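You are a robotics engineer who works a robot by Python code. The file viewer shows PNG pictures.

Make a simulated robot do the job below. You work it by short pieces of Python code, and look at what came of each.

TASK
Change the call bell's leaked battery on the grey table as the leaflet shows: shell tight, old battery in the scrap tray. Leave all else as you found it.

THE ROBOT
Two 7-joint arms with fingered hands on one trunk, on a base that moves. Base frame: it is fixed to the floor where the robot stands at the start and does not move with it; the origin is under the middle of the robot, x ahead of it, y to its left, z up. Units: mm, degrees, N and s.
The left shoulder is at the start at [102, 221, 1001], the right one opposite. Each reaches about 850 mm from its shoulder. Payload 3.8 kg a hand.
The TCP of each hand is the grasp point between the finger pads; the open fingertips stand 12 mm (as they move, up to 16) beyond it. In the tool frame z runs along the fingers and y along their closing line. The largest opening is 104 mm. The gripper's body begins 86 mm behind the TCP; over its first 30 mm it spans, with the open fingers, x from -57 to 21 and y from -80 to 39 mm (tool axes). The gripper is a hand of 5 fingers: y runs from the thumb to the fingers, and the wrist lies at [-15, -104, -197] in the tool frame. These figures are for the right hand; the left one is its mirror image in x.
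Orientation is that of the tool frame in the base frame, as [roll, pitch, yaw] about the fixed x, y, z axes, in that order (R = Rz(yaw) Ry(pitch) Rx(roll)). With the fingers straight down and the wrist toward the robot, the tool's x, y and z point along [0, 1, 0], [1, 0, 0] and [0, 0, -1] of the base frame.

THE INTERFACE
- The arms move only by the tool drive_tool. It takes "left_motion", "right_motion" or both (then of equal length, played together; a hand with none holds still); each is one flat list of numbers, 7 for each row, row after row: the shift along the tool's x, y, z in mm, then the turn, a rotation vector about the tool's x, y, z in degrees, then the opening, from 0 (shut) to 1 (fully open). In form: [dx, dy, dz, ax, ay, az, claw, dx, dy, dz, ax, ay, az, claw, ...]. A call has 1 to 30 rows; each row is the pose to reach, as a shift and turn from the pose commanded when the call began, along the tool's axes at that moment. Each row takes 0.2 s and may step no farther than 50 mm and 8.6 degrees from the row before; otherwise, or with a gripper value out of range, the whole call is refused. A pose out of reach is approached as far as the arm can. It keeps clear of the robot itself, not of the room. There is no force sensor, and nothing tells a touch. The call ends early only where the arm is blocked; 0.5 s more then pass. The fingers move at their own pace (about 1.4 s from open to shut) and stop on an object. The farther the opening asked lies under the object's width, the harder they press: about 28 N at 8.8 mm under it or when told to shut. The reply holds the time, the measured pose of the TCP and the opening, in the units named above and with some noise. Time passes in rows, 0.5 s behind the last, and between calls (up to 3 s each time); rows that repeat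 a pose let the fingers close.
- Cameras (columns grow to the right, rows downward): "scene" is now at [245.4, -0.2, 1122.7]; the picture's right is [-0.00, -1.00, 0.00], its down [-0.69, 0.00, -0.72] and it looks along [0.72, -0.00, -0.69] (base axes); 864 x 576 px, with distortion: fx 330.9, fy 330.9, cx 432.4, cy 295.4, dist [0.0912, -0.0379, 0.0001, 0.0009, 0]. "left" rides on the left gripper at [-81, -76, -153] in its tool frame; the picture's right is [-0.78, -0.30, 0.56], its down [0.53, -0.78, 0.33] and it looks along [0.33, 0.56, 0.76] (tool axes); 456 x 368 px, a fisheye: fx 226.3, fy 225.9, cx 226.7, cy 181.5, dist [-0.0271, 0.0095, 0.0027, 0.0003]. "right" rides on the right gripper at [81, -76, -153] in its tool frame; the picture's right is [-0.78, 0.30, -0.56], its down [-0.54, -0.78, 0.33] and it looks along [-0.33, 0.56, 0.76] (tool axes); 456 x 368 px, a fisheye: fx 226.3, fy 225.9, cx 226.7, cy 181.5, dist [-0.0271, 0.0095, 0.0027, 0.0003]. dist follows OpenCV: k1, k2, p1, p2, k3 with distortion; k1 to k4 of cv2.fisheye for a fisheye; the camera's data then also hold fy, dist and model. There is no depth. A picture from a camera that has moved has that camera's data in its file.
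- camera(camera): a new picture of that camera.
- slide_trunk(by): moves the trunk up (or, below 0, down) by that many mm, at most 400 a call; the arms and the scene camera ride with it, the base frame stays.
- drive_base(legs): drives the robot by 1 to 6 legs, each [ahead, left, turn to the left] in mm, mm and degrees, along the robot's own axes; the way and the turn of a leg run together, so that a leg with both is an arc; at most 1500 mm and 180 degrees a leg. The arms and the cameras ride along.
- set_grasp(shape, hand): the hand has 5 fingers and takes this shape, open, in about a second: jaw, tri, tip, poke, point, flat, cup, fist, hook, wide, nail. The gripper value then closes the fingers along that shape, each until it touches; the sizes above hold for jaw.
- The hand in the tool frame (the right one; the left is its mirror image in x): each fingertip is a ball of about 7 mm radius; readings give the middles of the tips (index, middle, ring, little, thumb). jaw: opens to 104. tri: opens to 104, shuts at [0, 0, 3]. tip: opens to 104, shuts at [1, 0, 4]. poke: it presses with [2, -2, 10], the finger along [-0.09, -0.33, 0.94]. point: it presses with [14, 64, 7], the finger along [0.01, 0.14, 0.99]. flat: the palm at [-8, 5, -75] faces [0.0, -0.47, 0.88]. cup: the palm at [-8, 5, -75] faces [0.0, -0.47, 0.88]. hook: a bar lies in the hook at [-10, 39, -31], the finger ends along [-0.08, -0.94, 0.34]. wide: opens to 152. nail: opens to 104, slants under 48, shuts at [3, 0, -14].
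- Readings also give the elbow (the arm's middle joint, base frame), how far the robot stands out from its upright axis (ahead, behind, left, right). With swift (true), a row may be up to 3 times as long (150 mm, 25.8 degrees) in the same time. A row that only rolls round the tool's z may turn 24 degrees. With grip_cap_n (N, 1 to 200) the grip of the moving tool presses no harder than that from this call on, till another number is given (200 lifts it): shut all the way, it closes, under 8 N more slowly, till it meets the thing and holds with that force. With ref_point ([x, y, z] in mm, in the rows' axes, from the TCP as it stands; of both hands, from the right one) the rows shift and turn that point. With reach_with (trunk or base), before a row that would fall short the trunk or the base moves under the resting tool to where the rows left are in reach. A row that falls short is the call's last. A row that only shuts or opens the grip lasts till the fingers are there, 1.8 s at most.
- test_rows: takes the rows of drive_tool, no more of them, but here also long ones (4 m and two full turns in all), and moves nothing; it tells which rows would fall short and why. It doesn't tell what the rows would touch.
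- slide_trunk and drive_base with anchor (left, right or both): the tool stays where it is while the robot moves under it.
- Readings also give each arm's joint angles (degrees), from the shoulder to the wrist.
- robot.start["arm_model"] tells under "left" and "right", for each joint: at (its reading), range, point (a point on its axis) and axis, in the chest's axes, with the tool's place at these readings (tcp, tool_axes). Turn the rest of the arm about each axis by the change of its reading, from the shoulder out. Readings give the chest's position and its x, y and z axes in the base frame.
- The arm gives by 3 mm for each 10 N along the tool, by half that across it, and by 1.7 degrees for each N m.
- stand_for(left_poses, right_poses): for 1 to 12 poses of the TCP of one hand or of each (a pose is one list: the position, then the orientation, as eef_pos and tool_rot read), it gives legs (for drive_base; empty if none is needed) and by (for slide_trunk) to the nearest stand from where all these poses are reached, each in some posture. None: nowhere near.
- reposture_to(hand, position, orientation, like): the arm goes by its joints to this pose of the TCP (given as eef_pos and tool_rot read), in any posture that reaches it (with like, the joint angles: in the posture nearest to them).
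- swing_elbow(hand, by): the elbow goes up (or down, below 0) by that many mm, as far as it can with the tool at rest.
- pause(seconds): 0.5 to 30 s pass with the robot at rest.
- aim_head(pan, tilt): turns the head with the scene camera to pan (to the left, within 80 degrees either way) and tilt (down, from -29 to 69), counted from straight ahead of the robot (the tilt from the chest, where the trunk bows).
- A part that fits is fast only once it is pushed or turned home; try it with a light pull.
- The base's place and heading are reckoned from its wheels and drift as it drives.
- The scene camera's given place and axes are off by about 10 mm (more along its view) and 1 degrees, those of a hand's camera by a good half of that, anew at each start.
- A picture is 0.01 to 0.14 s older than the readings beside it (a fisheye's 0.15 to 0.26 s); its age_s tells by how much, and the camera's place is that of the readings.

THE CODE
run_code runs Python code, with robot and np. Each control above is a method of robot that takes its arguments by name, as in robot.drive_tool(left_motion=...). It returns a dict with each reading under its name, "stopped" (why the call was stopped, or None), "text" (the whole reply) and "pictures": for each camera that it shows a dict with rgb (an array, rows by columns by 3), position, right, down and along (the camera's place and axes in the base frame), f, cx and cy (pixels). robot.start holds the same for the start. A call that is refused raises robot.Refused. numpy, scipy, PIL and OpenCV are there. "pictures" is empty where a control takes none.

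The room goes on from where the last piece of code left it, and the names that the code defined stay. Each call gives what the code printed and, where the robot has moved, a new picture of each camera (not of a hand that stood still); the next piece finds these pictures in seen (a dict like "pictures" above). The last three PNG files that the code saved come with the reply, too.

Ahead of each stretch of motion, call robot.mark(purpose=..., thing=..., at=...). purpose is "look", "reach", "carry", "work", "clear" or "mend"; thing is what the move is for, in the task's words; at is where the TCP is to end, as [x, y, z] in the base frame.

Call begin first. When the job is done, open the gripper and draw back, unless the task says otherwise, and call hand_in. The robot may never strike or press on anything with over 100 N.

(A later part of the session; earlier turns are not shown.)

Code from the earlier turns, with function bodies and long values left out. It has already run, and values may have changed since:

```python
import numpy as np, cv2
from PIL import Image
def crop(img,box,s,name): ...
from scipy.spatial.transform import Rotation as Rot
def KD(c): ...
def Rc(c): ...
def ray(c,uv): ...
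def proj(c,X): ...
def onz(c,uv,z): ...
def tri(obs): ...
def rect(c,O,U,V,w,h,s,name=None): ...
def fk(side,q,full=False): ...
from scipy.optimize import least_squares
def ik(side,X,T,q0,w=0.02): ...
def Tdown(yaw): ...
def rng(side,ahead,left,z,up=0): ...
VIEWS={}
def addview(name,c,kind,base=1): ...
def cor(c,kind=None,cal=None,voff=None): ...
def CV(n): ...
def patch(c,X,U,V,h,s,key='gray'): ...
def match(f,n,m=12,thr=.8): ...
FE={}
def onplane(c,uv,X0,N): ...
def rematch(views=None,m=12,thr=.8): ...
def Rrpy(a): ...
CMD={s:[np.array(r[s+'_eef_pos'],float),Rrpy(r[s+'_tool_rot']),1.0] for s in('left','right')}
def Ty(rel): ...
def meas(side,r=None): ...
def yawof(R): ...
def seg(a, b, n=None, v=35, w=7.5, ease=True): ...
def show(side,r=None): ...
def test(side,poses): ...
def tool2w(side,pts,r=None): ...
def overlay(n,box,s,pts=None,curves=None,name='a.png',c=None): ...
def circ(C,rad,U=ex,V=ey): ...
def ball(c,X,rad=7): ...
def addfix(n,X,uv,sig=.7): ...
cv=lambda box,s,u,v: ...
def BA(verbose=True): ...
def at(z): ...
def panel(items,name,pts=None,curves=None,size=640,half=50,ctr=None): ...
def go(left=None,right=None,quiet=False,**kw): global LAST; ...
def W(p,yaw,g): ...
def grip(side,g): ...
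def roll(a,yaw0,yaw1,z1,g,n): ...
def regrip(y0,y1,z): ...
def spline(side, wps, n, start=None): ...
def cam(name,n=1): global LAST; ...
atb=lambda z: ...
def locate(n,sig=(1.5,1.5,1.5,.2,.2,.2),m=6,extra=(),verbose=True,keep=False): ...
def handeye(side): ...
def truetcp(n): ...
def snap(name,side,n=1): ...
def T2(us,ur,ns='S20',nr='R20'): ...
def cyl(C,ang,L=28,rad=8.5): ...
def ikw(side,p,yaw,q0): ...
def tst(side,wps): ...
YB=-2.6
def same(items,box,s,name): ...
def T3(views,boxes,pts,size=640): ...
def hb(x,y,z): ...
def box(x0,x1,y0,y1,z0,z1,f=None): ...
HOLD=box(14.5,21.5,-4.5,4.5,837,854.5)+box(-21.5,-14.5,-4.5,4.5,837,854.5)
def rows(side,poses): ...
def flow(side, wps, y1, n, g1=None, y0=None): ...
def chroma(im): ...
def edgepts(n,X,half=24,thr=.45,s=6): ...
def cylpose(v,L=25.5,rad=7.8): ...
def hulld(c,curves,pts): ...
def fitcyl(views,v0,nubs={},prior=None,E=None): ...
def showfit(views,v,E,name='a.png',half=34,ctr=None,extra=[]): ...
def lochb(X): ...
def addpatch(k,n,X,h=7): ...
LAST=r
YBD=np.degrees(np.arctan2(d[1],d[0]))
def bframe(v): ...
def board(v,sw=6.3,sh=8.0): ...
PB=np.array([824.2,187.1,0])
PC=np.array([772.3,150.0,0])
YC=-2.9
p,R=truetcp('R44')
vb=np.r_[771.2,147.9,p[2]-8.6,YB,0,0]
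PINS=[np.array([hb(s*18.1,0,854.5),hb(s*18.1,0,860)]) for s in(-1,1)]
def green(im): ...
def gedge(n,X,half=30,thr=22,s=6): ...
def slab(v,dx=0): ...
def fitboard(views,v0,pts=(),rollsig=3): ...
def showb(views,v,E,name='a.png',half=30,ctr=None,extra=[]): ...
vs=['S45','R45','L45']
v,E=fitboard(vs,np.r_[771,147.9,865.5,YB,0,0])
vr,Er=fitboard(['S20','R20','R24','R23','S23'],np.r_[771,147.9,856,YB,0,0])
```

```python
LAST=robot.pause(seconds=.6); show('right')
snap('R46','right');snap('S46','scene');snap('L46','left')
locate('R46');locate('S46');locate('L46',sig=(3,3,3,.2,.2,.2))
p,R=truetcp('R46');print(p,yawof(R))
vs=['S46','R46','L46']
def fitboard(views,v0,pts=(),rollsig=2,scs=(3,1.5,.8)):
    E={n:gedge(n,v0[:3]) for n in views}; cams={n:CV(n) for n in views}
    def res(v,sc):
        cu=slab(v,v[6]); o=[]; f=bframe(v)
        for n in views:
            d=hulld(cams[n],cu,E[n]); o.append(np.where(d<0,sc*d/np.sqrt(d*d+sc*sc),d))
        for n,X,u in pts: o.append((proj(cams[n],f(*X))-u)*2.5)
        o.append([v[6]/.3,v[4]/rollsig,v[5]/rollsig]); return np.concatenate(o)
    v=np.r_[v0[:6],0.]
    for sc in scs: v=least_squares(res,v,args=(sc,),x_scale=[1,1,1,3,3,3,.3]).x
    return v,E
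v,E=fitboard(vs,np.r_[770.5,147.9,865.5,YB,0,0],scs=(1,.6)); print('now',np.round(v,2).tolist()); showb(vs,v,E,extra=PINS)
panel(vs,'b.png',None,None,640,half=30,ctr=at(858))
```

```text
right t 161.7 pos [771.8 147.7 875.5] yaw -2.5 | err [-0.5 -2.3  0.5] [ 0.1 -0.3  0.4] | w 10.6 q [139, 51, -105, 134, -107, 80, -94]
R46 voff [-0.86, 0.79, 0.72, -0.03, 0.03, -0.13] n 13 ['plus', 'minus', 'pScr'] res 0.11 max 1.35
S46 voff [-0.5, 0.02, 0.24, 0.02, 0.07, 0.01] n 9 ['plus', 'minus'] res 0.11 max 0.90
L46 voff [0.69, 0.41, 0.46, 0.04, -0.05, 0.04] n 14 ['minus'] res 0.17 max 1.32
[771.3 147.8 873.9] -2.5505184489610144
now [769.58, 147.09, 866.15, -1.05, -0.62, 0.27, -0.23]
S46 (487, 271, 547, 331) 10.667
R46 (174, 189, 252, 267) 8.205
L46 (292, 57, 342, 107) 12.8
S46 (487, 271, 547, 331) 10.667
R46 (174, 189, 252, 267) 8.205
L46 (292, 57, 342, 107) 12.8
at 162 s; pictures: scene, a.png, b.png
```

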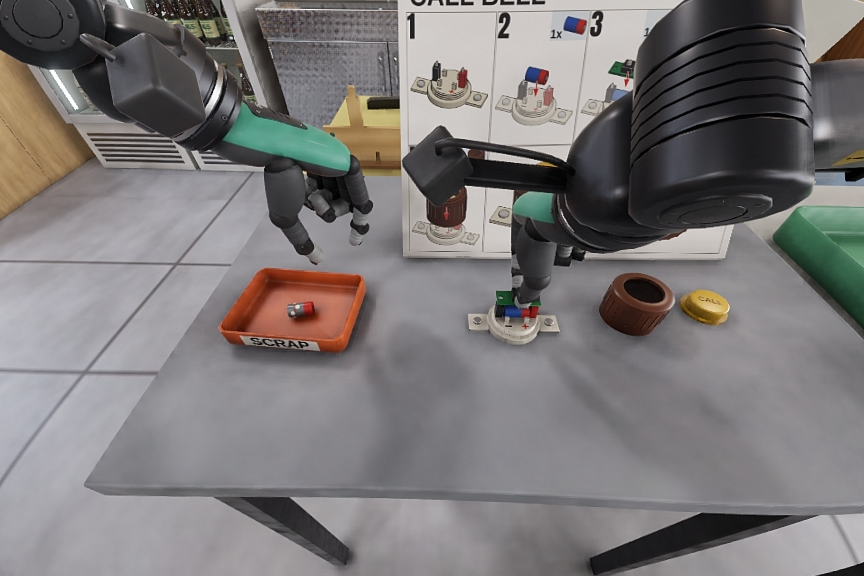

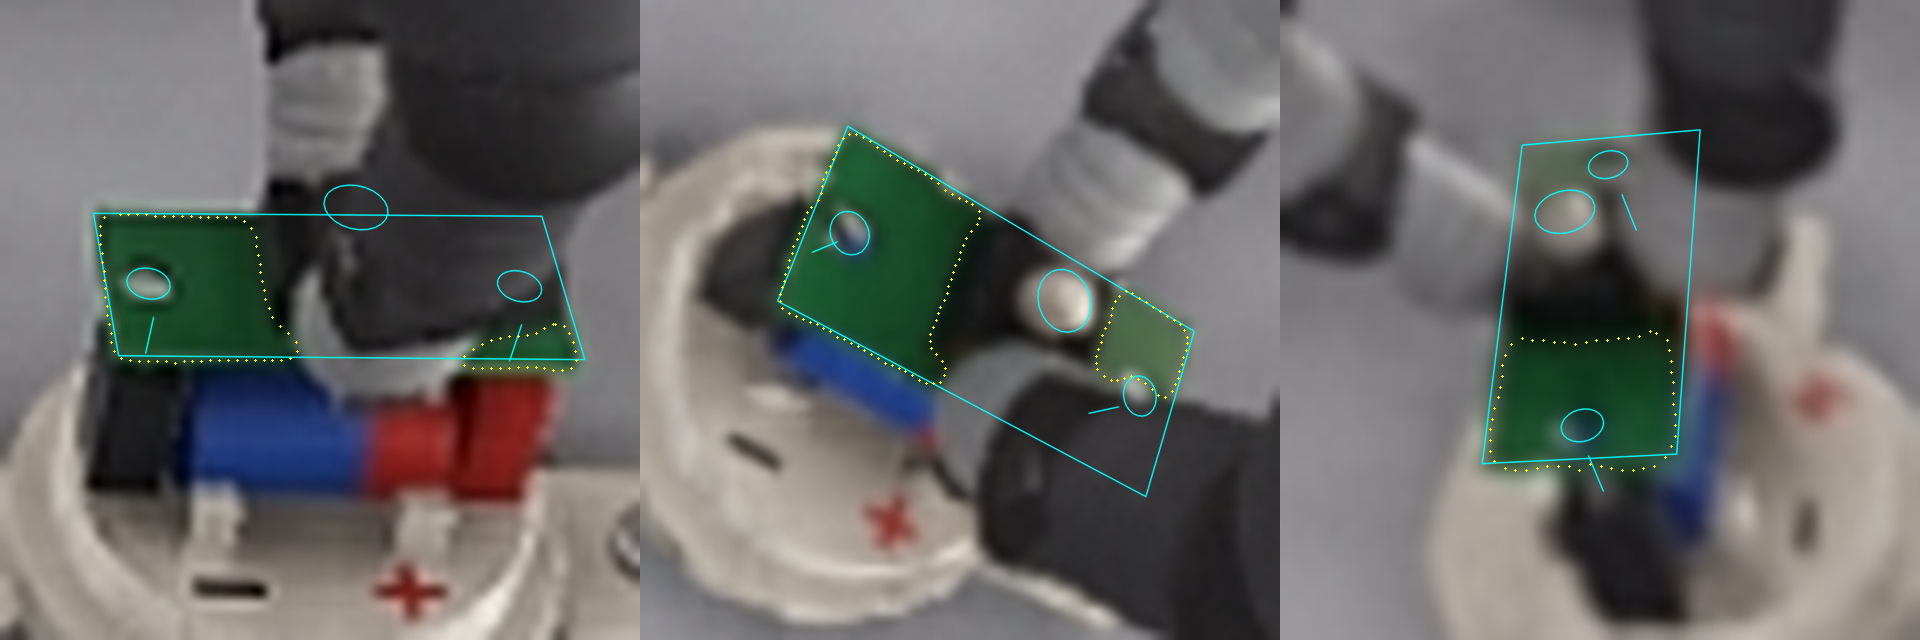

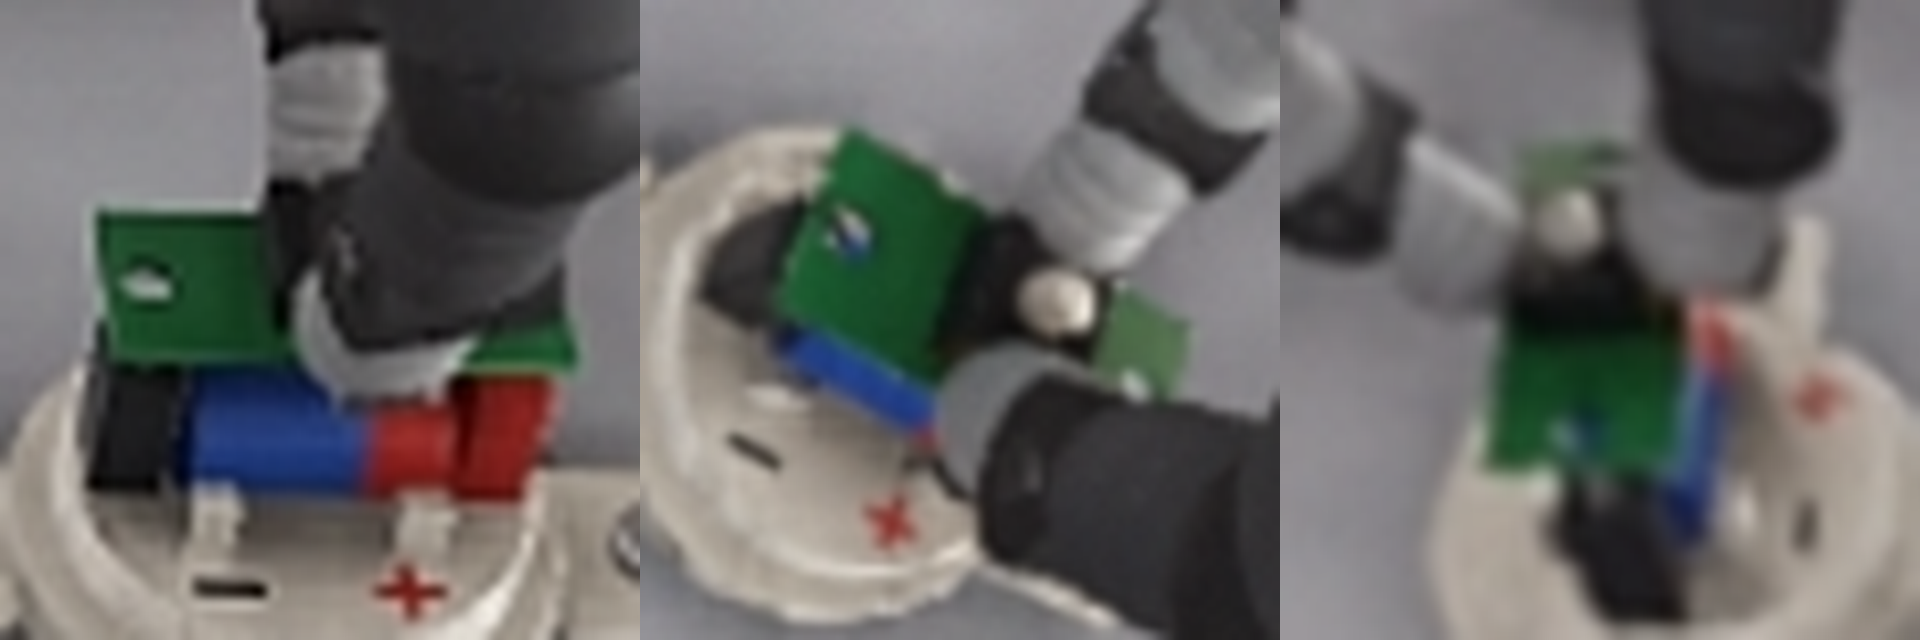

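```python
PC=np.array([773.9,150.6,0]); YC=-4.2
a=W(PC+[0,0,872.5],YC,0)
go(right=[W(PC+[0,0,874],YC,0),a]+seg(a,W(PC+[0,0,864.6],YC,0),n=6)+[W(PC+[0,0,864.6],YC,0)]*2)
print(LAST['right_fingertips'])
snap('R47','right');snap('S47','scene');snap('L47','left')
locate('R47');locate('S47');locate('L47',sig=(3,3,3,.2,.2,.2))
p,R=truetcp('R47');print(p,yawof(R))
vs=['S47','R47','L47']
v,E=fitboard(vs,np.r_[771.2,147.7,856.5,YB,0,0],scs=(1,.6)); print('now',np.round(v,2).tolist()); showb(vs,v,E,extra=PINS)
panel(vs,'b.png',None,None,640,half=30,ctr=at(855))
```

```text
right t 163.8 pos [774.2 150.3 864.7] yaw -4.0 | err [ 0.3 -0.3  0.1] [ 0.2 -0.3  0.2] | w 11.0 q [138, 51, -106, 134, -109, 80, -91]
[[0.7, 9.8, 3.7], [-8.1, -1.6, -58.7], [-24.6, -3.7, -65.8], [-37.9, -5.5, -69.3], [0.8, -13.4, 2.1]]
R47 voff [-0.56, 0.52, 0.8, -0.05, 0.06, -0.05] n 12 ['minus', 'pScr'] res 0.09 max 0.30
S47 voff [-0.12, -0.0, 0.12, 0.02, 0.01, -0.0] n 8 ['plus', 'minus'] res 0.08 max 0.23
L47 voff [0.98, 0.52, 0.61, 0.11, -0.11, 0.0] n 15 ['minus'] res 0.12 max 1.39
[773.4 149.2 863.9] -4.010065417033047
now [771.75, 148.79, 855.95, -3.24, 0.04, -0.58, -0.16]
S47 (487, 271, 547, 331) 10.667
R47 (177, 186, 259, 268) 7.805
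L47 (292, 57, 342, 107) 12.8
S47 (488, 274, 546, 332) 11.034
R47 (175, 186, 257, 268) 7.805
L47 (292, 59, 342, 109) 12.8
at 164 s; pictures: scene, right, a.png, b.png
```

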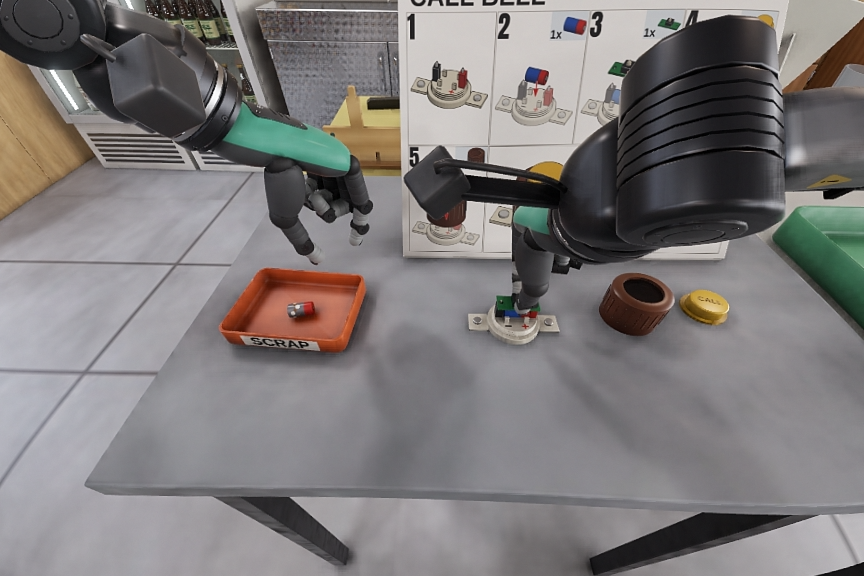

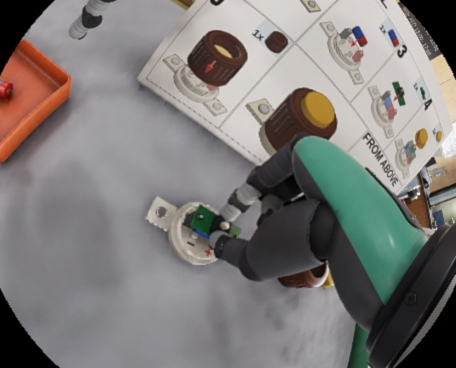

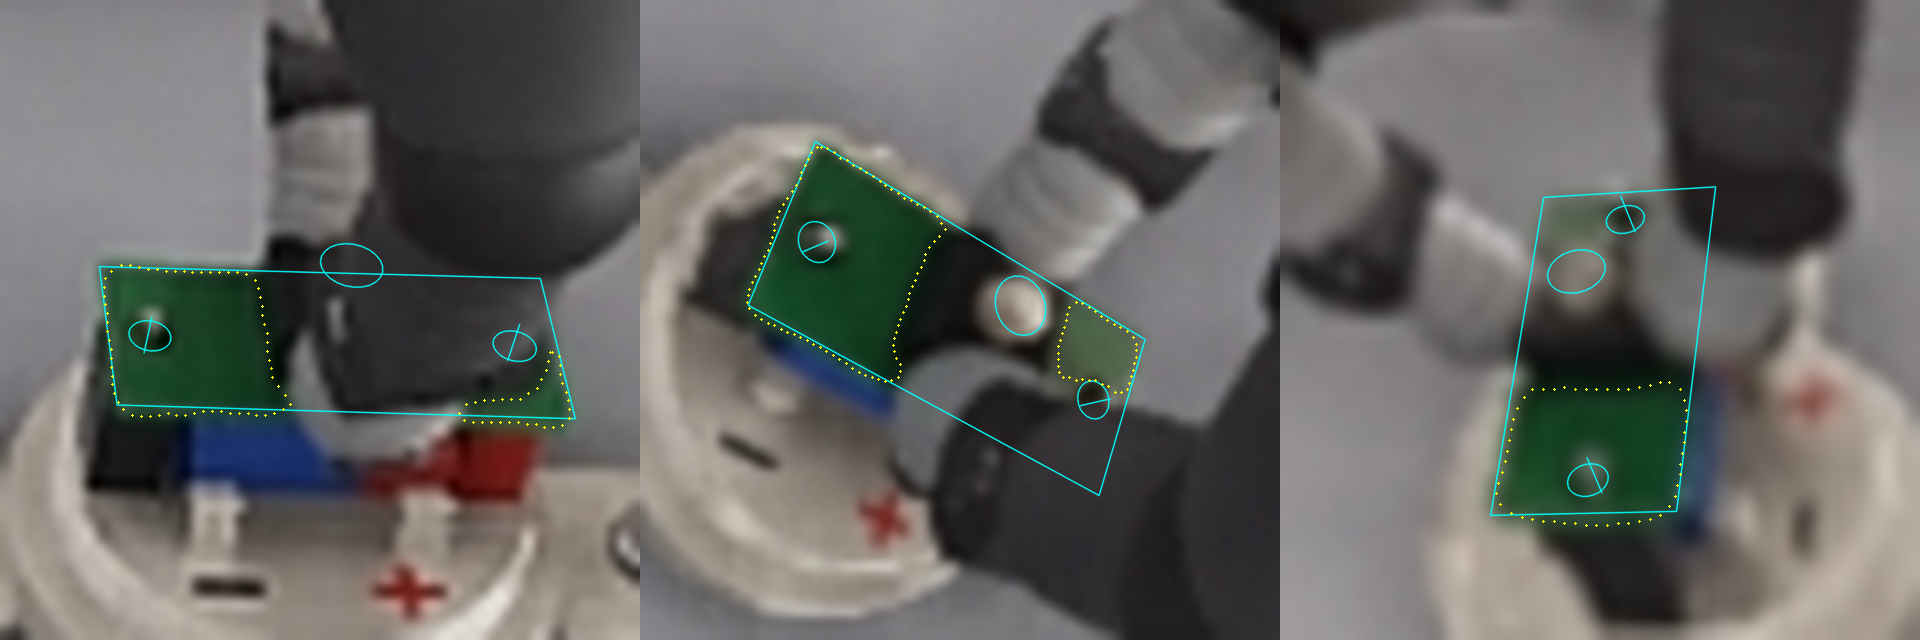

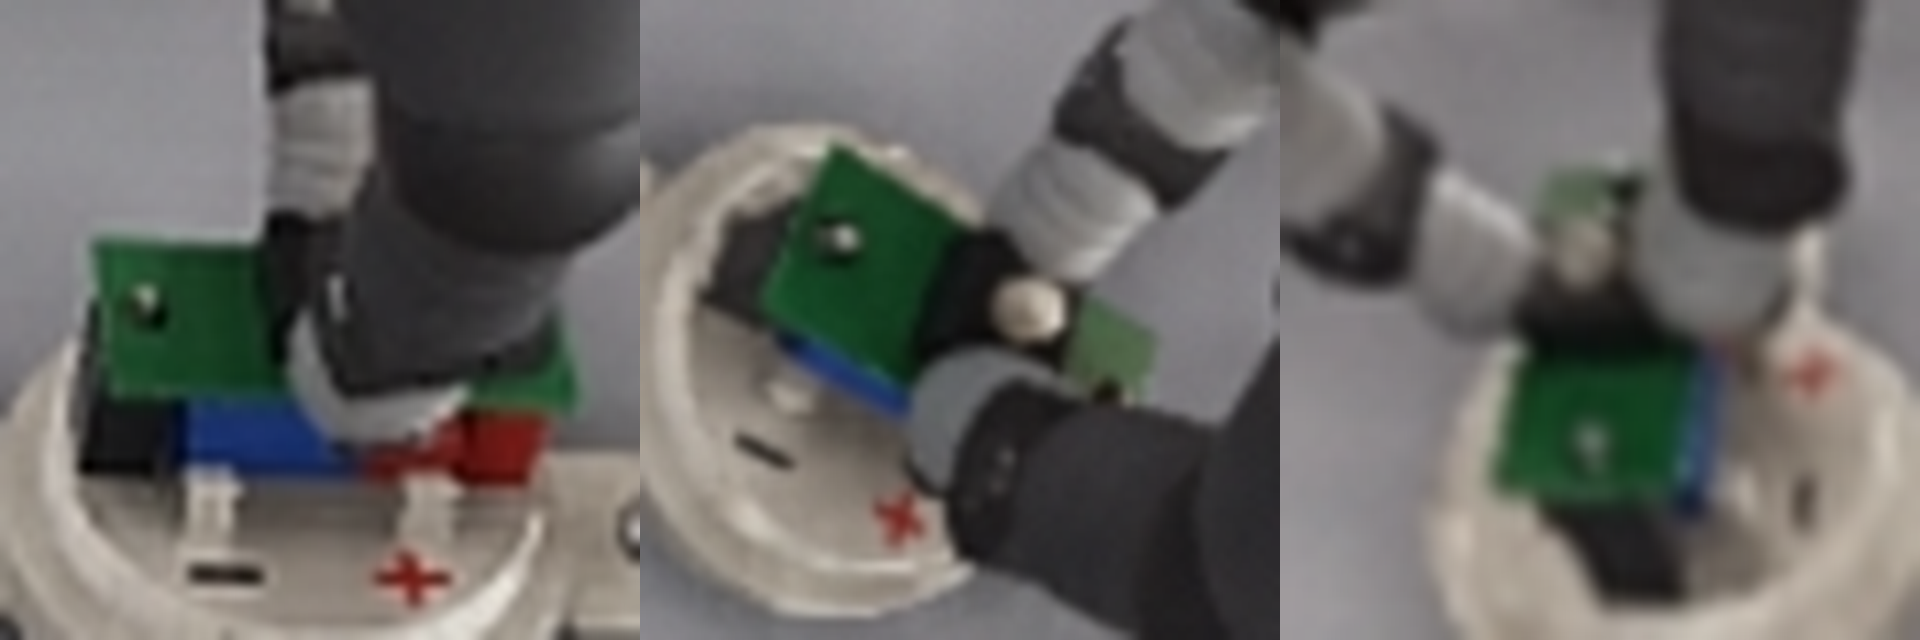

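```python
robot.mark(purpose='clear',thing='board',at=[800,152,900])
PC=np.array([773.5,150.0,0])
go(right=[W(PC+[0,0,864.0],YC,0),W(PC+[0,0,864.0],YC,.25)],quiet=True)
robot.mark(purpose='reach',thing='button',at=[989,167.5,834])
go(right=spline('right',[(PC+[1,0,884],YC,.3),([815,154,905],0,.45),([875,160,908],5,.6)],8))
r=robot.set_grasp(shape='tri',hand='right'); LAST=r; CMD['right'][2]=1.
snap('R48','right');snap('S48','scene');snap('L48','left')
locate('R48');locate('S48');locate('L48',sig=(3,3,3,.2,.2,.2))
p,R=truetcp('R48');print(p,yawof(R),p-CMD['right'][0])
vs=['S48','R48','L48']
v,E=fitboard(vs,np.r_[771.2,147.7,856.,YB,0,0],scs=(1,.6)); print('now',np.round(v,2).tolist()); VBRD=v.copy()
panel(vs,'a.png',None,None,640,half=34,ctr=at(852))
def yedge(n,X,half=32,s=6):
    c=CV(n); u=proj(c,X); h=int(half*c['f']/np.linalg.norm(X-c['position'])*1.3); x0,y0=int(u[0])-h,int(u[1])-h
    im=c['rgb'][y0:y0+2*h,x0:x0+2*h].astype(np.float32); g=np.minimum(im[...,0],im[...,1])-im[...,2]; m=cv2.resize(g,None,fx=s,fy=s,interpolation=cv2.INTER_CUBIC)
    loc=cv2.dilate(m,np.ones((19,19))); mk=((m>.5*loc)&(loc>45)).astype(np.uint8)
    cs,_=cv2.findContours(mk,cv2.RETR_EXTERNAL,cv2.CHAIN_APPROX_NONE); k=max(cs,key=cv2.contourArea)[:,0].astype(float); return (k[::8]+.5)/s-.5+[x0,y0]
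def button(v,d=0):
    Rm=Rot.from_euler('xy',v[3:5],degrees=True).as_matrix(); U,V,Z=Rm.T; c=np.array(v[:3])
    return [circ(c,17.7+d,U,V),circ(c-Z*1,18.5+d,U,V),circ(c-Z*12,22.6+d,U,V),circ(c-Z*13.8,22.6+d,U,V)]
def fitbtn(views,v0,ts=2,scs=(2,1,.6)):
    E={n:yedge(n,v0[:3]-[0,0,6]) for n in views}; cams={n:CV(n) for n in views}
    def res(v,sc):
        cu=button(v,v[5]); o=[]
        for n in views:
            d=hulld(cams[n],cu,E[n]); o.append(np.where(d<0,sc*d/np.sqrt(d*d+sc*sc),d))
        o.append([v[5]/.3,v[3]/ts,v[4]/ts]); return np.concatenate(o)
    v=np.r_[v0[:5],0.]
    for sc in scs: v=least_squares(res,v,args=(sc,),x_scale=[1,1,1,3,3,.3]).x
    return v,E
def showc(views,curves,E,ctr,name='a.png',half=36):
    ims=[]
    for n in views:
        c=CV(n); u=proj(c,ctr); h=int(round(half*c['f']/np.linalg.norm(ctr-c['position'])*1.15)); b=(int(u[0])-h,int(u[1])-h,int(u[0])+h,int(u[1])+h); s=640/(2*h)
        im=overlay(n,b,s,None,curves,None)
        for q in E.get(n,[]): cv2.circle(im,tuple(int(x) for x in (q+.5-b[:2])*s),1,(255,0,255),-1)
        ims.append(cv2.resize(im,(640,640)))
    Image.fromarray(np.hstack(ims)).save(name)
vt,Et=fitbtn(['R39','L28','S48'],np.array([989,167.5,835,0,0.])); print('button on table',np.round(vt,2).tolist()); showc(['R39','L28','S48'],button(vt),Et,vt[:3]-[0,0,6],'b.png')
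v0,E0=fitbtn(['R14','R15','S15','R16'],np.array([771,147.7,877.5,0,0.])); print('button seated',np.round(v0,2).tolist())
```

```text
right t 167.7 pos [874.7 158.1 908. ] yaw 5.4 | err [-0.3 -1.9  0. ] [ 0.2 -0.1  0.4] | w 62.0 q [143, 74, -103, 133, -100, 75, -125]
R48 voff [-0.95, 0.79, 0.76, -0.07, 0.06, -0.11] n 10 ['plus', 'minus'] res 0.09 max 0.29
S48 voff [-0.35, 0.07, 0.16, 0.02, 0.05, 0.0] n 12 ['plus', 'minus', 'pScr'] res 0.13 max 1.57
L48 voff [0.87, 0.42, 0.52, 0.07, -0.08, 0.01] n 15 ['plus', 'minus'] res 0.12 max 1.35
[874.4 158.7 906.7] 5.300689473386171 [-0.6 -1.3 -1.3]
now [771.63, 147.86, 856.34, -3.69, 0.28, 0.38, -0.1]
S48 (484, 270, 550, 336) 9.697
R48 (60, 138, 140, 218) 8.0
L48 (290, 57, 346, 113) 11.429
button on table [990.87, 166.09, 835.66, 0.34, 0.01, -0.21]
button seated [770.92, 147.48, 878.14, 1.64, 1.98, 0.27]
at 170 s; pictures: scene, right, a.png, b.png
```

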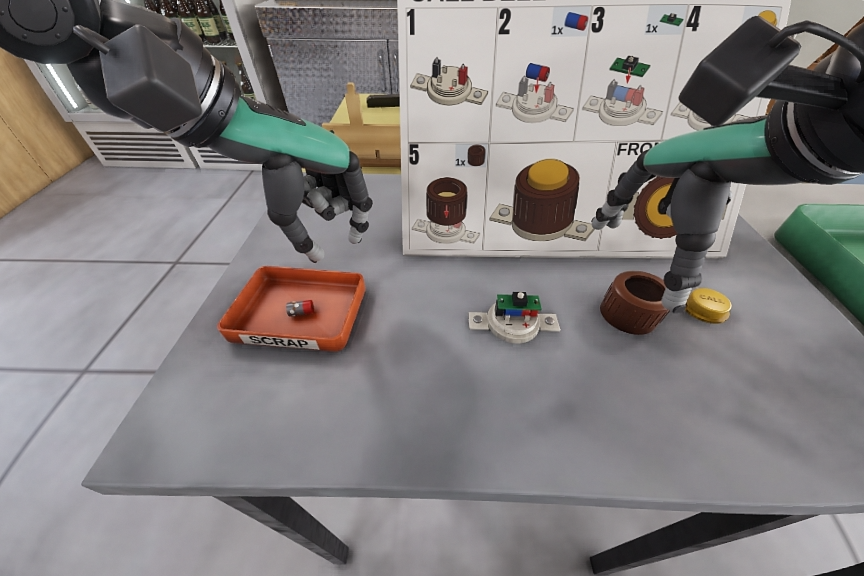

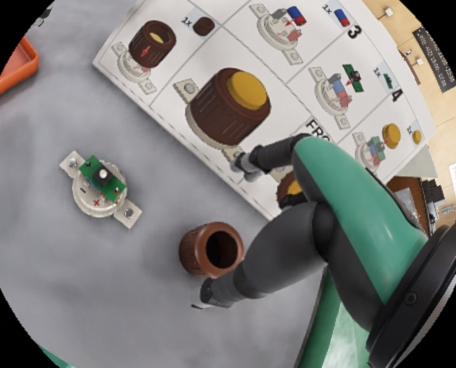

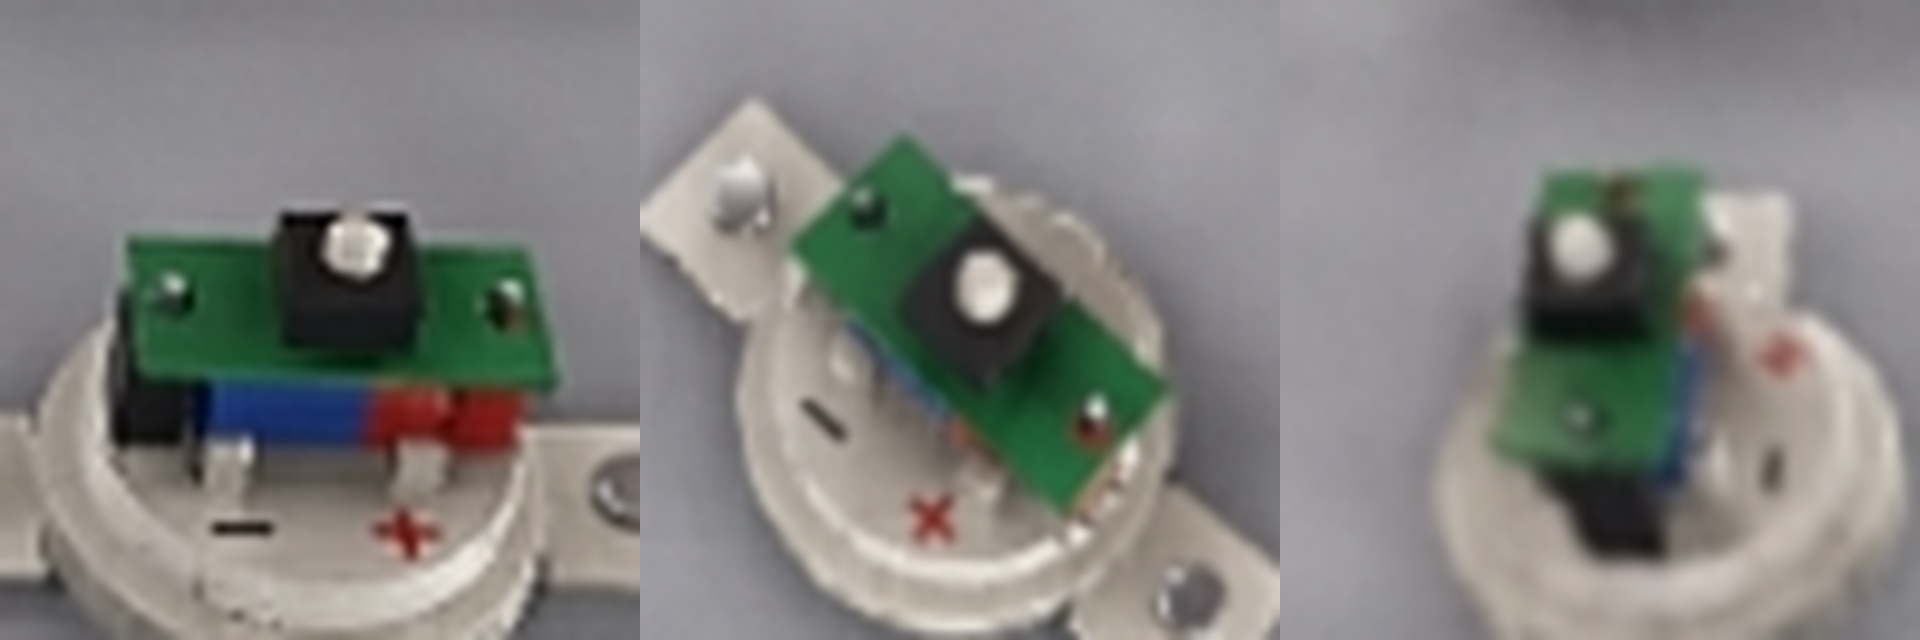

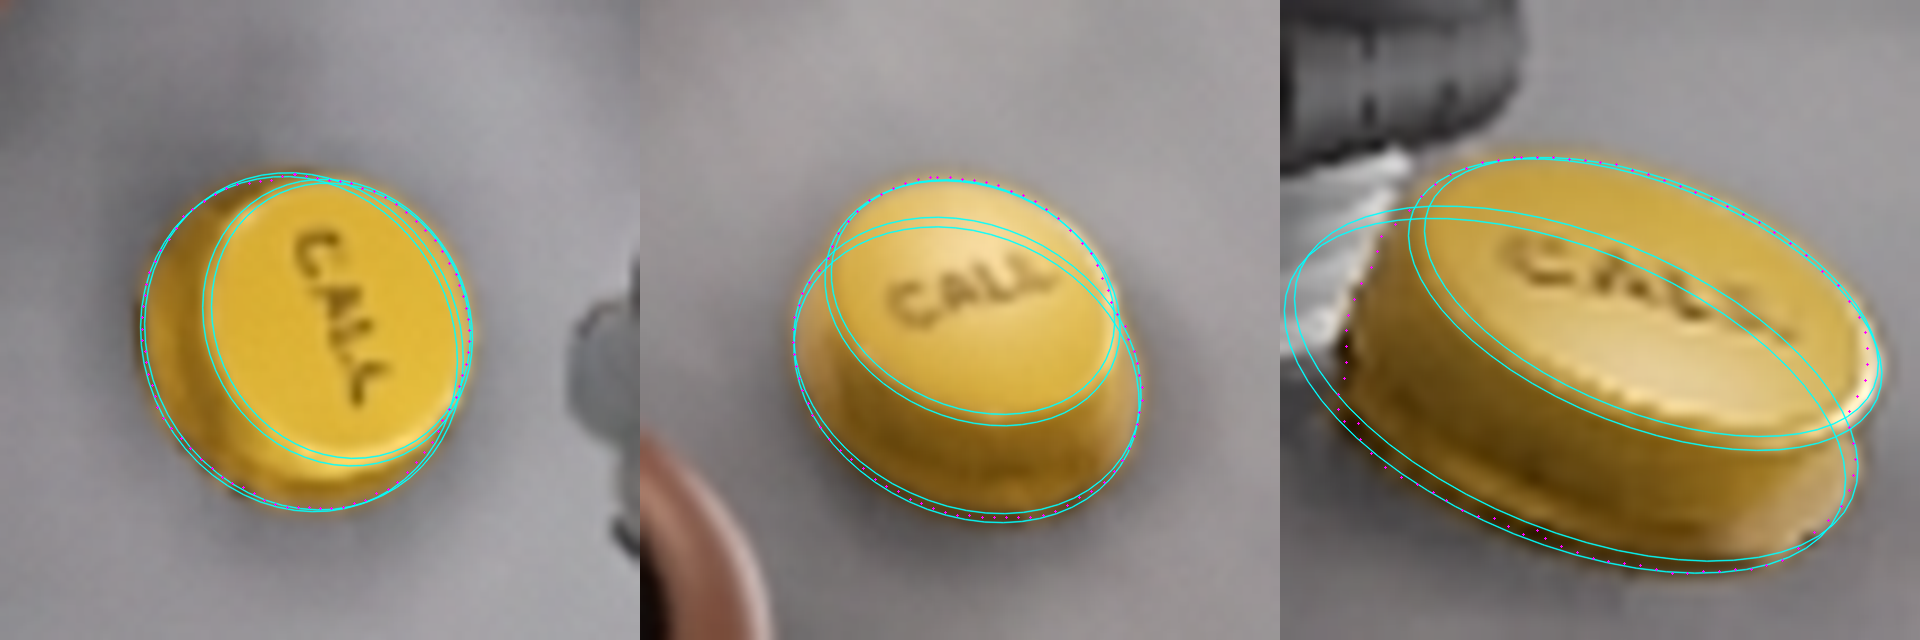

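```python
PT=np.array([991.3,167.2,0])
go(right=spline('right',[([950,165,898],8,.65),(PT+[-4,0,870],10,.55),(PT+[0,0,846],10,.53)],8)+[W(PT+[0,0,839],10,.5),W(PT+[0,0,835],10,.5)]+[W(PT+[0,0,835],10,.5)]*2)
snap('R49','right'); locate('R49');p,R=truetcp('R49');print(p,yawof(R),p-CMD['right'][0])
if np.abs(p[:2]-[990.9,166.1]).max()<2.5 and abs(p[2]-834.2)<1.6:
    go(right=grip('right',0),grip_cap_n=12); print(LAST['right_fingertips'])
    snap('R50','right')
    same(['R19','R49','R50'],(175,180,275,280),6,'a.png')
```

```text
right t 174.5 pos [990.9 165.2 836.8] yaw 10.3 | err [-0.4 -2.   1.8] [-0.  -0.5  0.3] | w 51.8 q [131, 94, -106, 128, -103, 62, -154]
R49 voff [0.49, 1.83, 0.04, -0.05, 0.0, -0.1] n 7 ['plus'] res 0.12 max 1.18
[991.9 165.9 834.9] 10.313383060202597 [ 0.6 -1.3 -0.1]
right t 176.3 pos [990.9 165.4 837.2] yaw 10.3 | err [-0.4 -1.8  2.2] [ 0.1 -0.5  0.3] | w 28.7 q [131, 94, -106, 128, -103, 62, -154]
[[8.9, 20.0, 3.3], [-8.8, 19.0, 4.0], [-24.6, -7.3, -60.4], [-36.4, -7.7, -66.1], [0.2, -23.2, 3.2]]
at 176 s; pictures: scene, right, a.png
```

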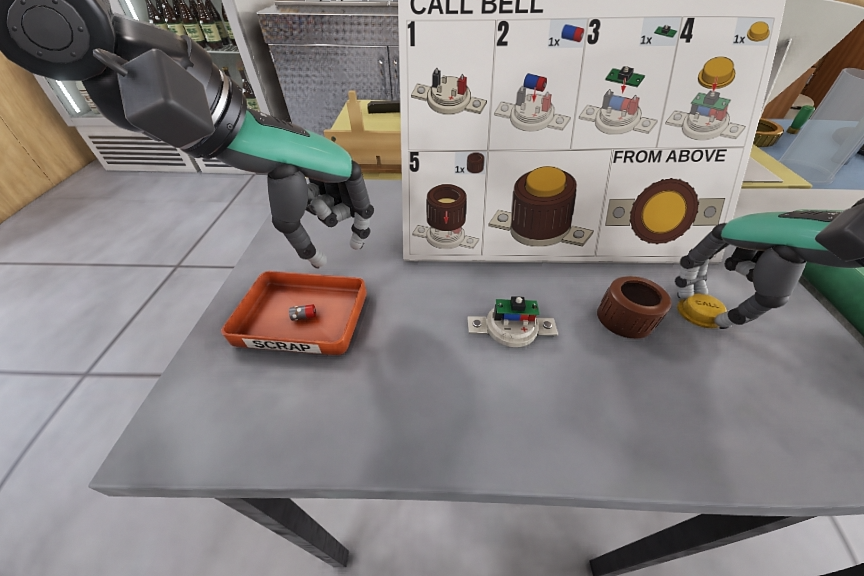

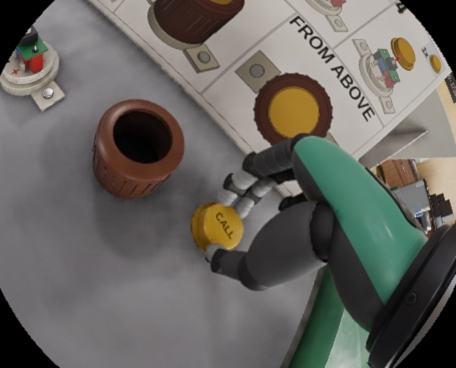

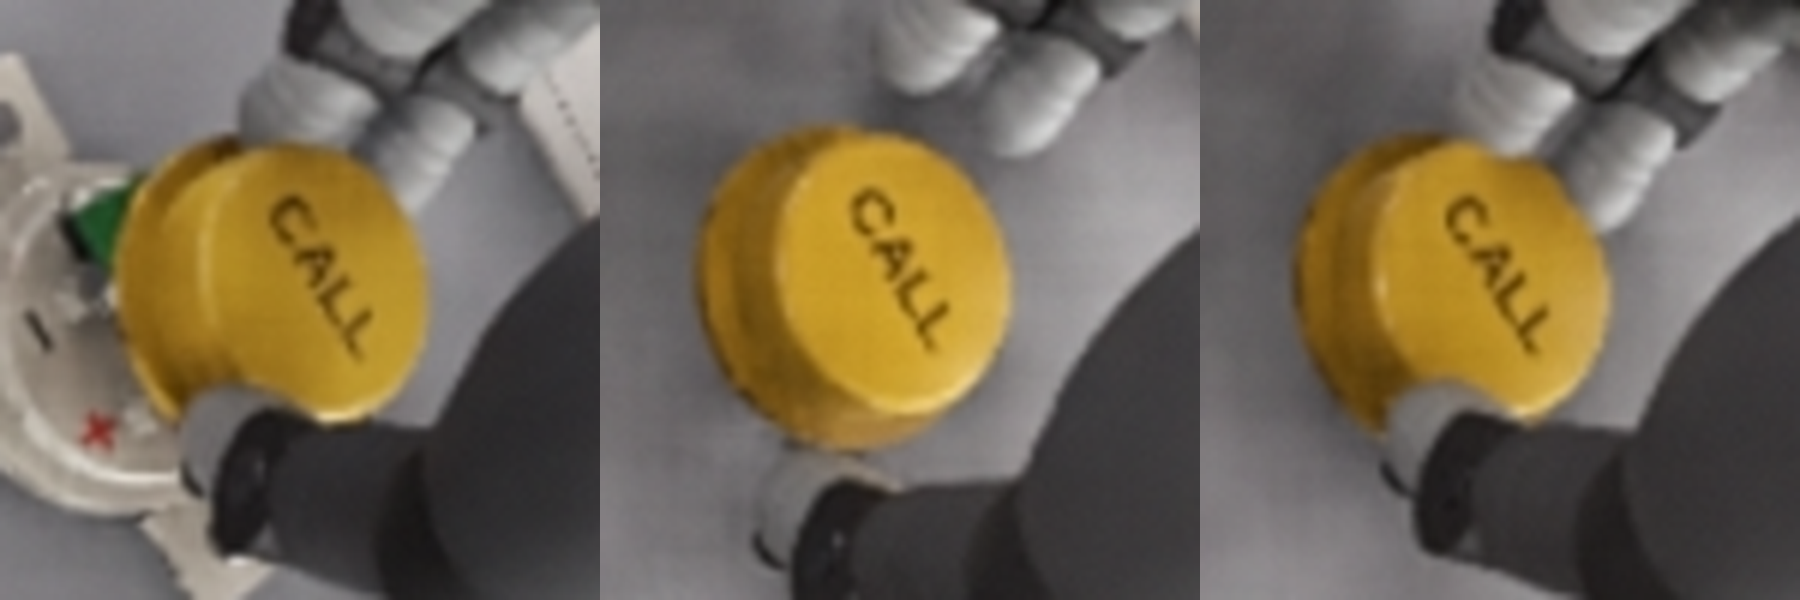

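```python
snap('S50','scene');locate('S50');locate('R50');p,R=truetcp('R50');print(p)
v,E=fitbtn(['R50','S50'],np.array([990.9,166,835.5,0,0.]),scs=(1,.6)); print(np.round(v,2).tolist(),'in hand',R.T@(v[:3]-p))
v1,E1=fitbtn(['R19','S19'],np.array([771,147,885,0,0.]),scs=(1,.6)); p1,R1=truetcp('R19'); print(np.round(v1,2).tolist(),'in hand before',R1.T@(v1[:3]-p1))
showc(['R50','S50','R19'],button(v)+button(v1),{**E,**E1},v[:3]-[0,0,6],'a.png') if False else None
same(['S22','S50'],(660,260,750,340),9,'a.png')
```

```text
S50 voff [0.01, 0.23, 0.15, 0.04, 0.0, -0.01] n 20 ['plus', 'minus'] res 0.05 max 0.24
R50 voff [0.29, 1.68, -0.26, -0.07, 0.07, -0.1] n 8 ['plus'] res 0.19 max 1.36
[991.7 165.9 835.5]
[991.71, 166.33, 834.8, -0.8, -0.38, 0.09] in hand [-0.1  0.5  0.7]
[771.04, 146.59, 885.76, 2.3, 0.31, 0.29] in hand before [-0.7 -0.9 -2.6]
at 176 s; pictures: a.png
```

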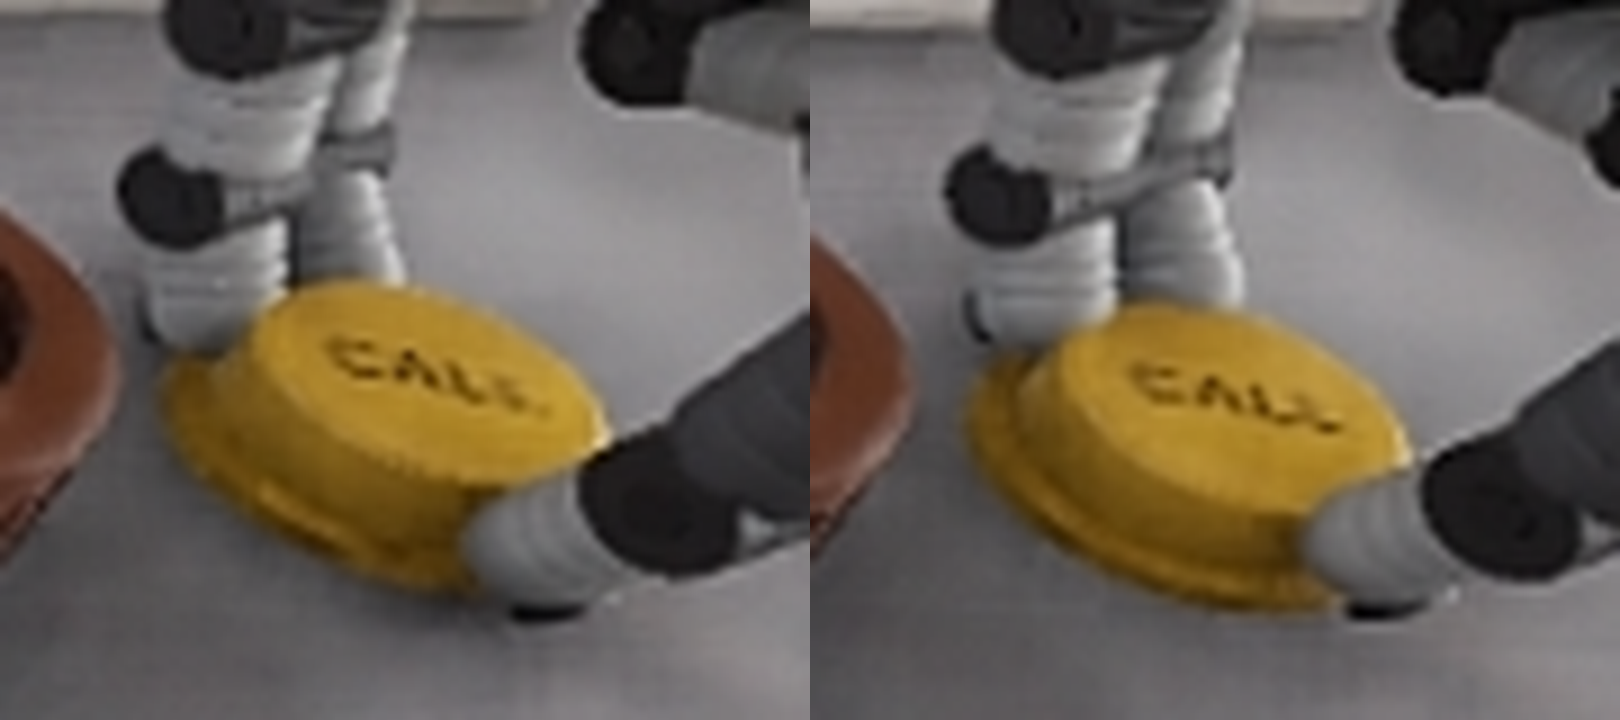

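```python
robot.mark(purpose='carry',thing='button',at=[771.6,147.9,878.5])
go(right=seg(CMD['right'],W(PT+[0,0,850],10,0),n=3))
snap('R51','right')
def shiftpx(a,b,box):
    A=VIEWS[a]['gray'][box[1]:box[3],box[0]:box[2]]; Bm=VIEWS[b]['gray'][box[1]-6:box[3]+6,box[0]-6:box[2]+6]
    A=cv2.resize(A,None,fx=4,fy=4,interpolation=cv2.INTER_CUBIC);Bm=cv2.resize(Bm,None,fx=4,fy=4,interpolation=cv2.INTER_CUBIC)
    Rm=cv2.matchTemplate(Bm,A,cv2.TM_CCOEFF_NORMED); j,i=np.unravel_index(Rm.argmax(),Rm.shape); return np.array([i,j])/4-6,Rm.max()
sh,q=shiftpx('R50','R51',(212,210,238,241)); print(sh,q,LAST['right_grip_width'])
if np.abs(sh).max()<1.3 and q>.7:
    PU=np.array([772.6,149.0,0])
    go(right=spline('right',[(PT+[-8,-1,878],11,0),([930,162,898],17,0),([830,153,900],26,0),(PU+[6,0,896],30,0),(PU+[0,0,888],30,0)],13)+[W(PU+[0,0,888],30,0)]*3)
    snap('R52','right');snap('S52','scene');snap('L52','left')
    locate('R52');locate('S52');locate('L52',sig=(3,3,3,.2,.2,.2));p,R=truetcp('R52');print(p,shiftpx('R50','R52',(212,210,238,241)))
    vs=['S52','R52','L52']
    v,E=fitbtn(vs,np.array([771.6,147.9,886.5,0,0.]),scs=(1,.6)); print(np.round(v,2).tolist(),'in hand',R.T@(v[:3]-p))
    showc(vs,button(v),E,at(870),'a.png',42)
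```

```text
right t 177.2 pos [990.7 166.2 850.6] yaw 10.3 | err [-0.6 -1.   0.6] [ 0.1 -0.5  0.3] | w 27.5 q [132, 93, -104, 128, -102, 64, -154]
[-0.5  0.5] 0.9568439 27.5
right t 180.7 pos [771.5 147.6 886.5] yaw 30.1 | err [-1.1 -1.4 -1.5] [ 0.  -0.2  0.1] | w 27.9 q [138, 61, -103, 132, -97, 62, -136]
R52 voff [-1.03, -1.0, 0.85, 0.06, 0.02, -0.11] n 12 ['plus', 'minus', 'pScr'] res 0.09 max 1.27
S52 voff [-0.19, 0.11, 0.13, 0.02, 0.02, 0.01] n 11 ['plus', 'minus'] res 0.06 max 0.20
L52 voff [0.91, 0.48, 0.62, 0.08, -0.09, 0.02] n 13 ['plus', 'minus'] res 0.13 max 1.34
[771.7 147.3 886.1] (array([-0.5,  0. ]), np.float32(0.9242473))
[770.9, 147.14, 884.25, 0.36, -3.73, 0.4] in hand [0.8 0.3 1.9]
at 181 s; pictures: scene, right, a.png
```

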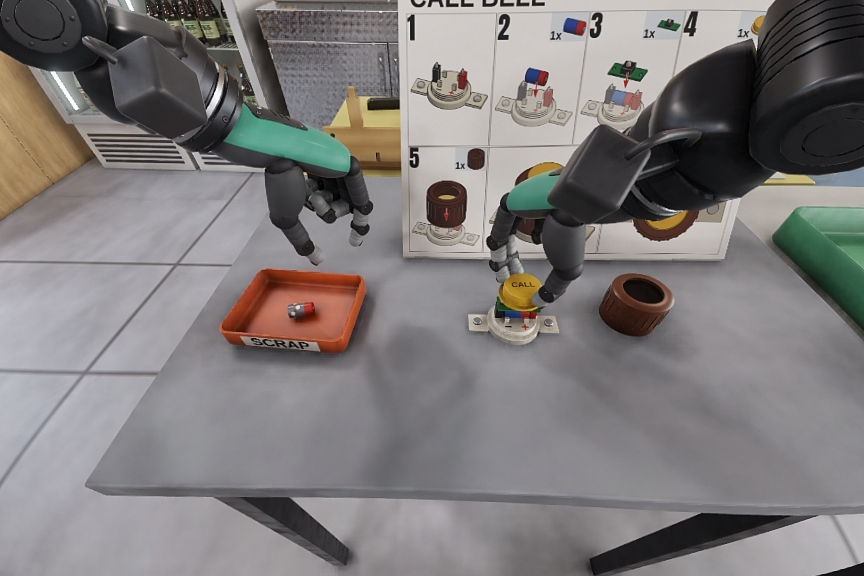

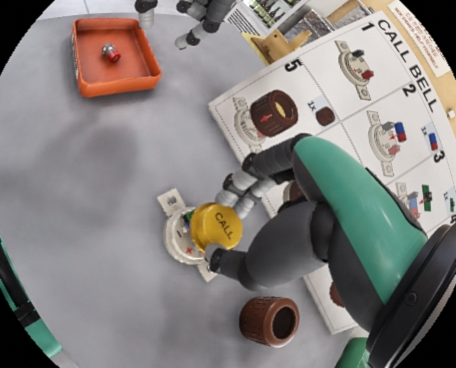

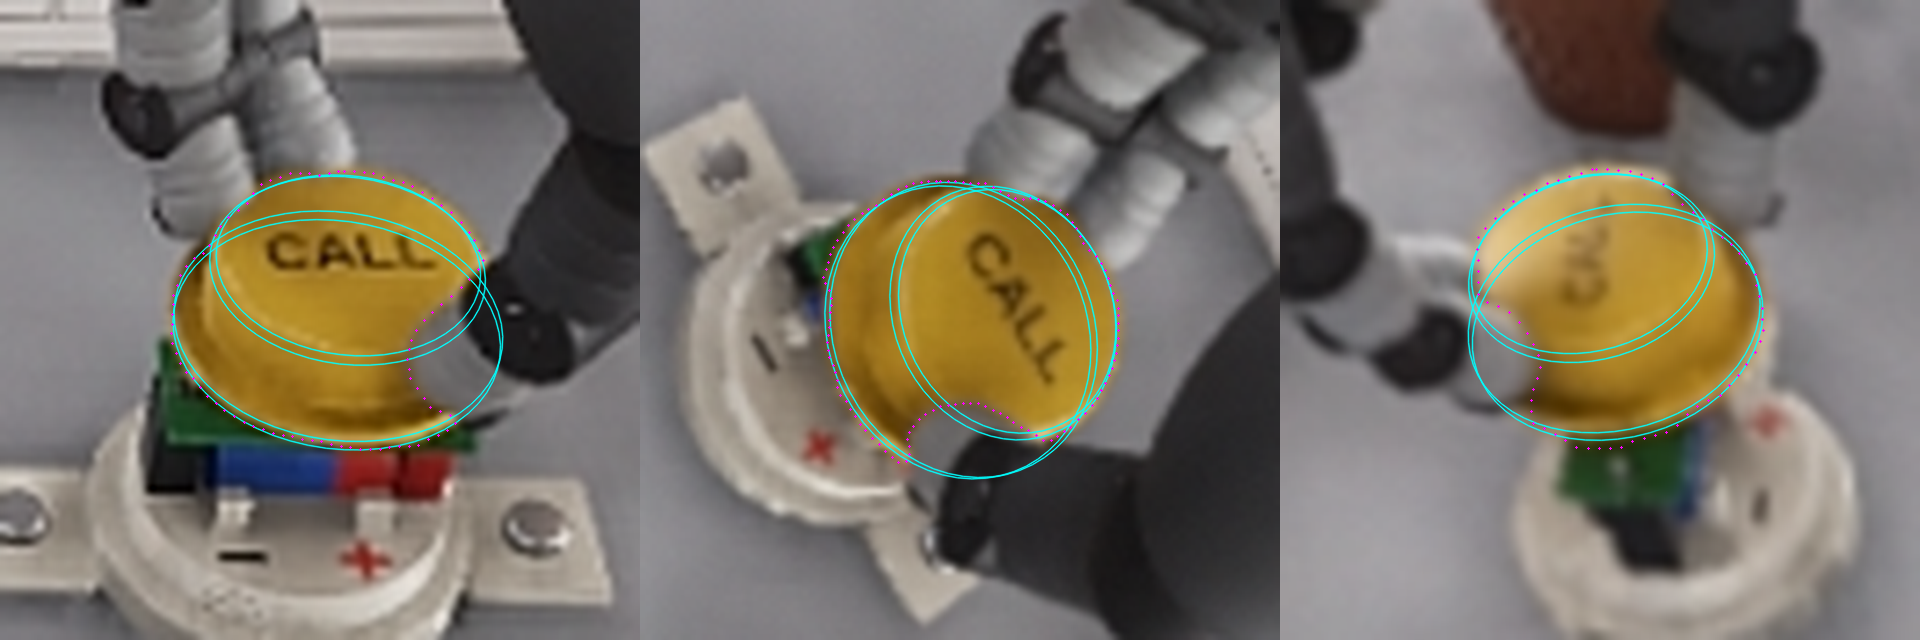

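```python
v,E=fitbtn(vs,np.array([771.6,147.9,885,0,0.]),ts=.3,scs=(1,.6)); print(np.round(v,2).tolist())
d=np.array([771.6,147.9])-v[:2]; print(d)
d=np.clip(d,-1.2,1.2); PU=PU+[d[0],d[1],0]; zc=888-(v[2]-877.6)
a=W(PU+[0,0,886.8],30,0)
go(right=[a]+seg(a,W(PU+[0,0,zc],30,0),n=4)+[W(PU+[0,0,zc],30,0)]*2)
snap('R53','right');snap('S53','scene');snap('L53','left')
locate('R53');locate('S53');locate('L53',sig=(3,3,3,.2,.2,.2));p,R=truetcp('R53');print(p,shiftpx('R52','R53',(212,210,238,241)))
vs=['S53','R53','L53']
v,E=fitbtn(vs,np.array([771.6,147.9,878,0,0.]),ts=.6,scs=(1,.6)); print(np.round(v,2).tolist(),'in hand',R.T@(v[:3]-p))
showc(vs,button(v),E,at(866),'a.png',40)
same(['S18','S53'],(478,262,562,346),9,'b.png')
```

```text
[771.34, 147.4, 884.19, 0.03, -0.22, 0.61]
[0.3 0.5]
right t 182.2 pos [773.  148.6 881. ] yaw 30.1 | err [ 0.1 -0.9 -0.4] [-0.  -0.1  0.1] | w 27.9 q [137, 62, -104, 132, -98, 61, -136]
R53 voff [-1.29, -0.42, 1.57, -0.0, 0.01, -0.08] n 12 ['plus', 'minus', 'pScr'] res 0.08 max 1.34
S53 voff [-0.16, 0.08, 0.04, 0.02, 0.01, 0.0] n 11 ['plus', 'minus'] res 0.05 max 0.22
L53 voff [0.83, 0.45, 0.46, 0.08, -0.08, 0.01] n 13 ['plus', 'minus'] res 0.13 max 1.36
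[772.1 148.1 880.3] (array([0. , 0.2]), np.float32(0.98329824))
[771.86, 147.99, 878.42, 0.11, -0.58, 0.5] in hand [ 0.3 -0.   1.9]
at 182 s; pictures: scene, right, a.png, b.png
```

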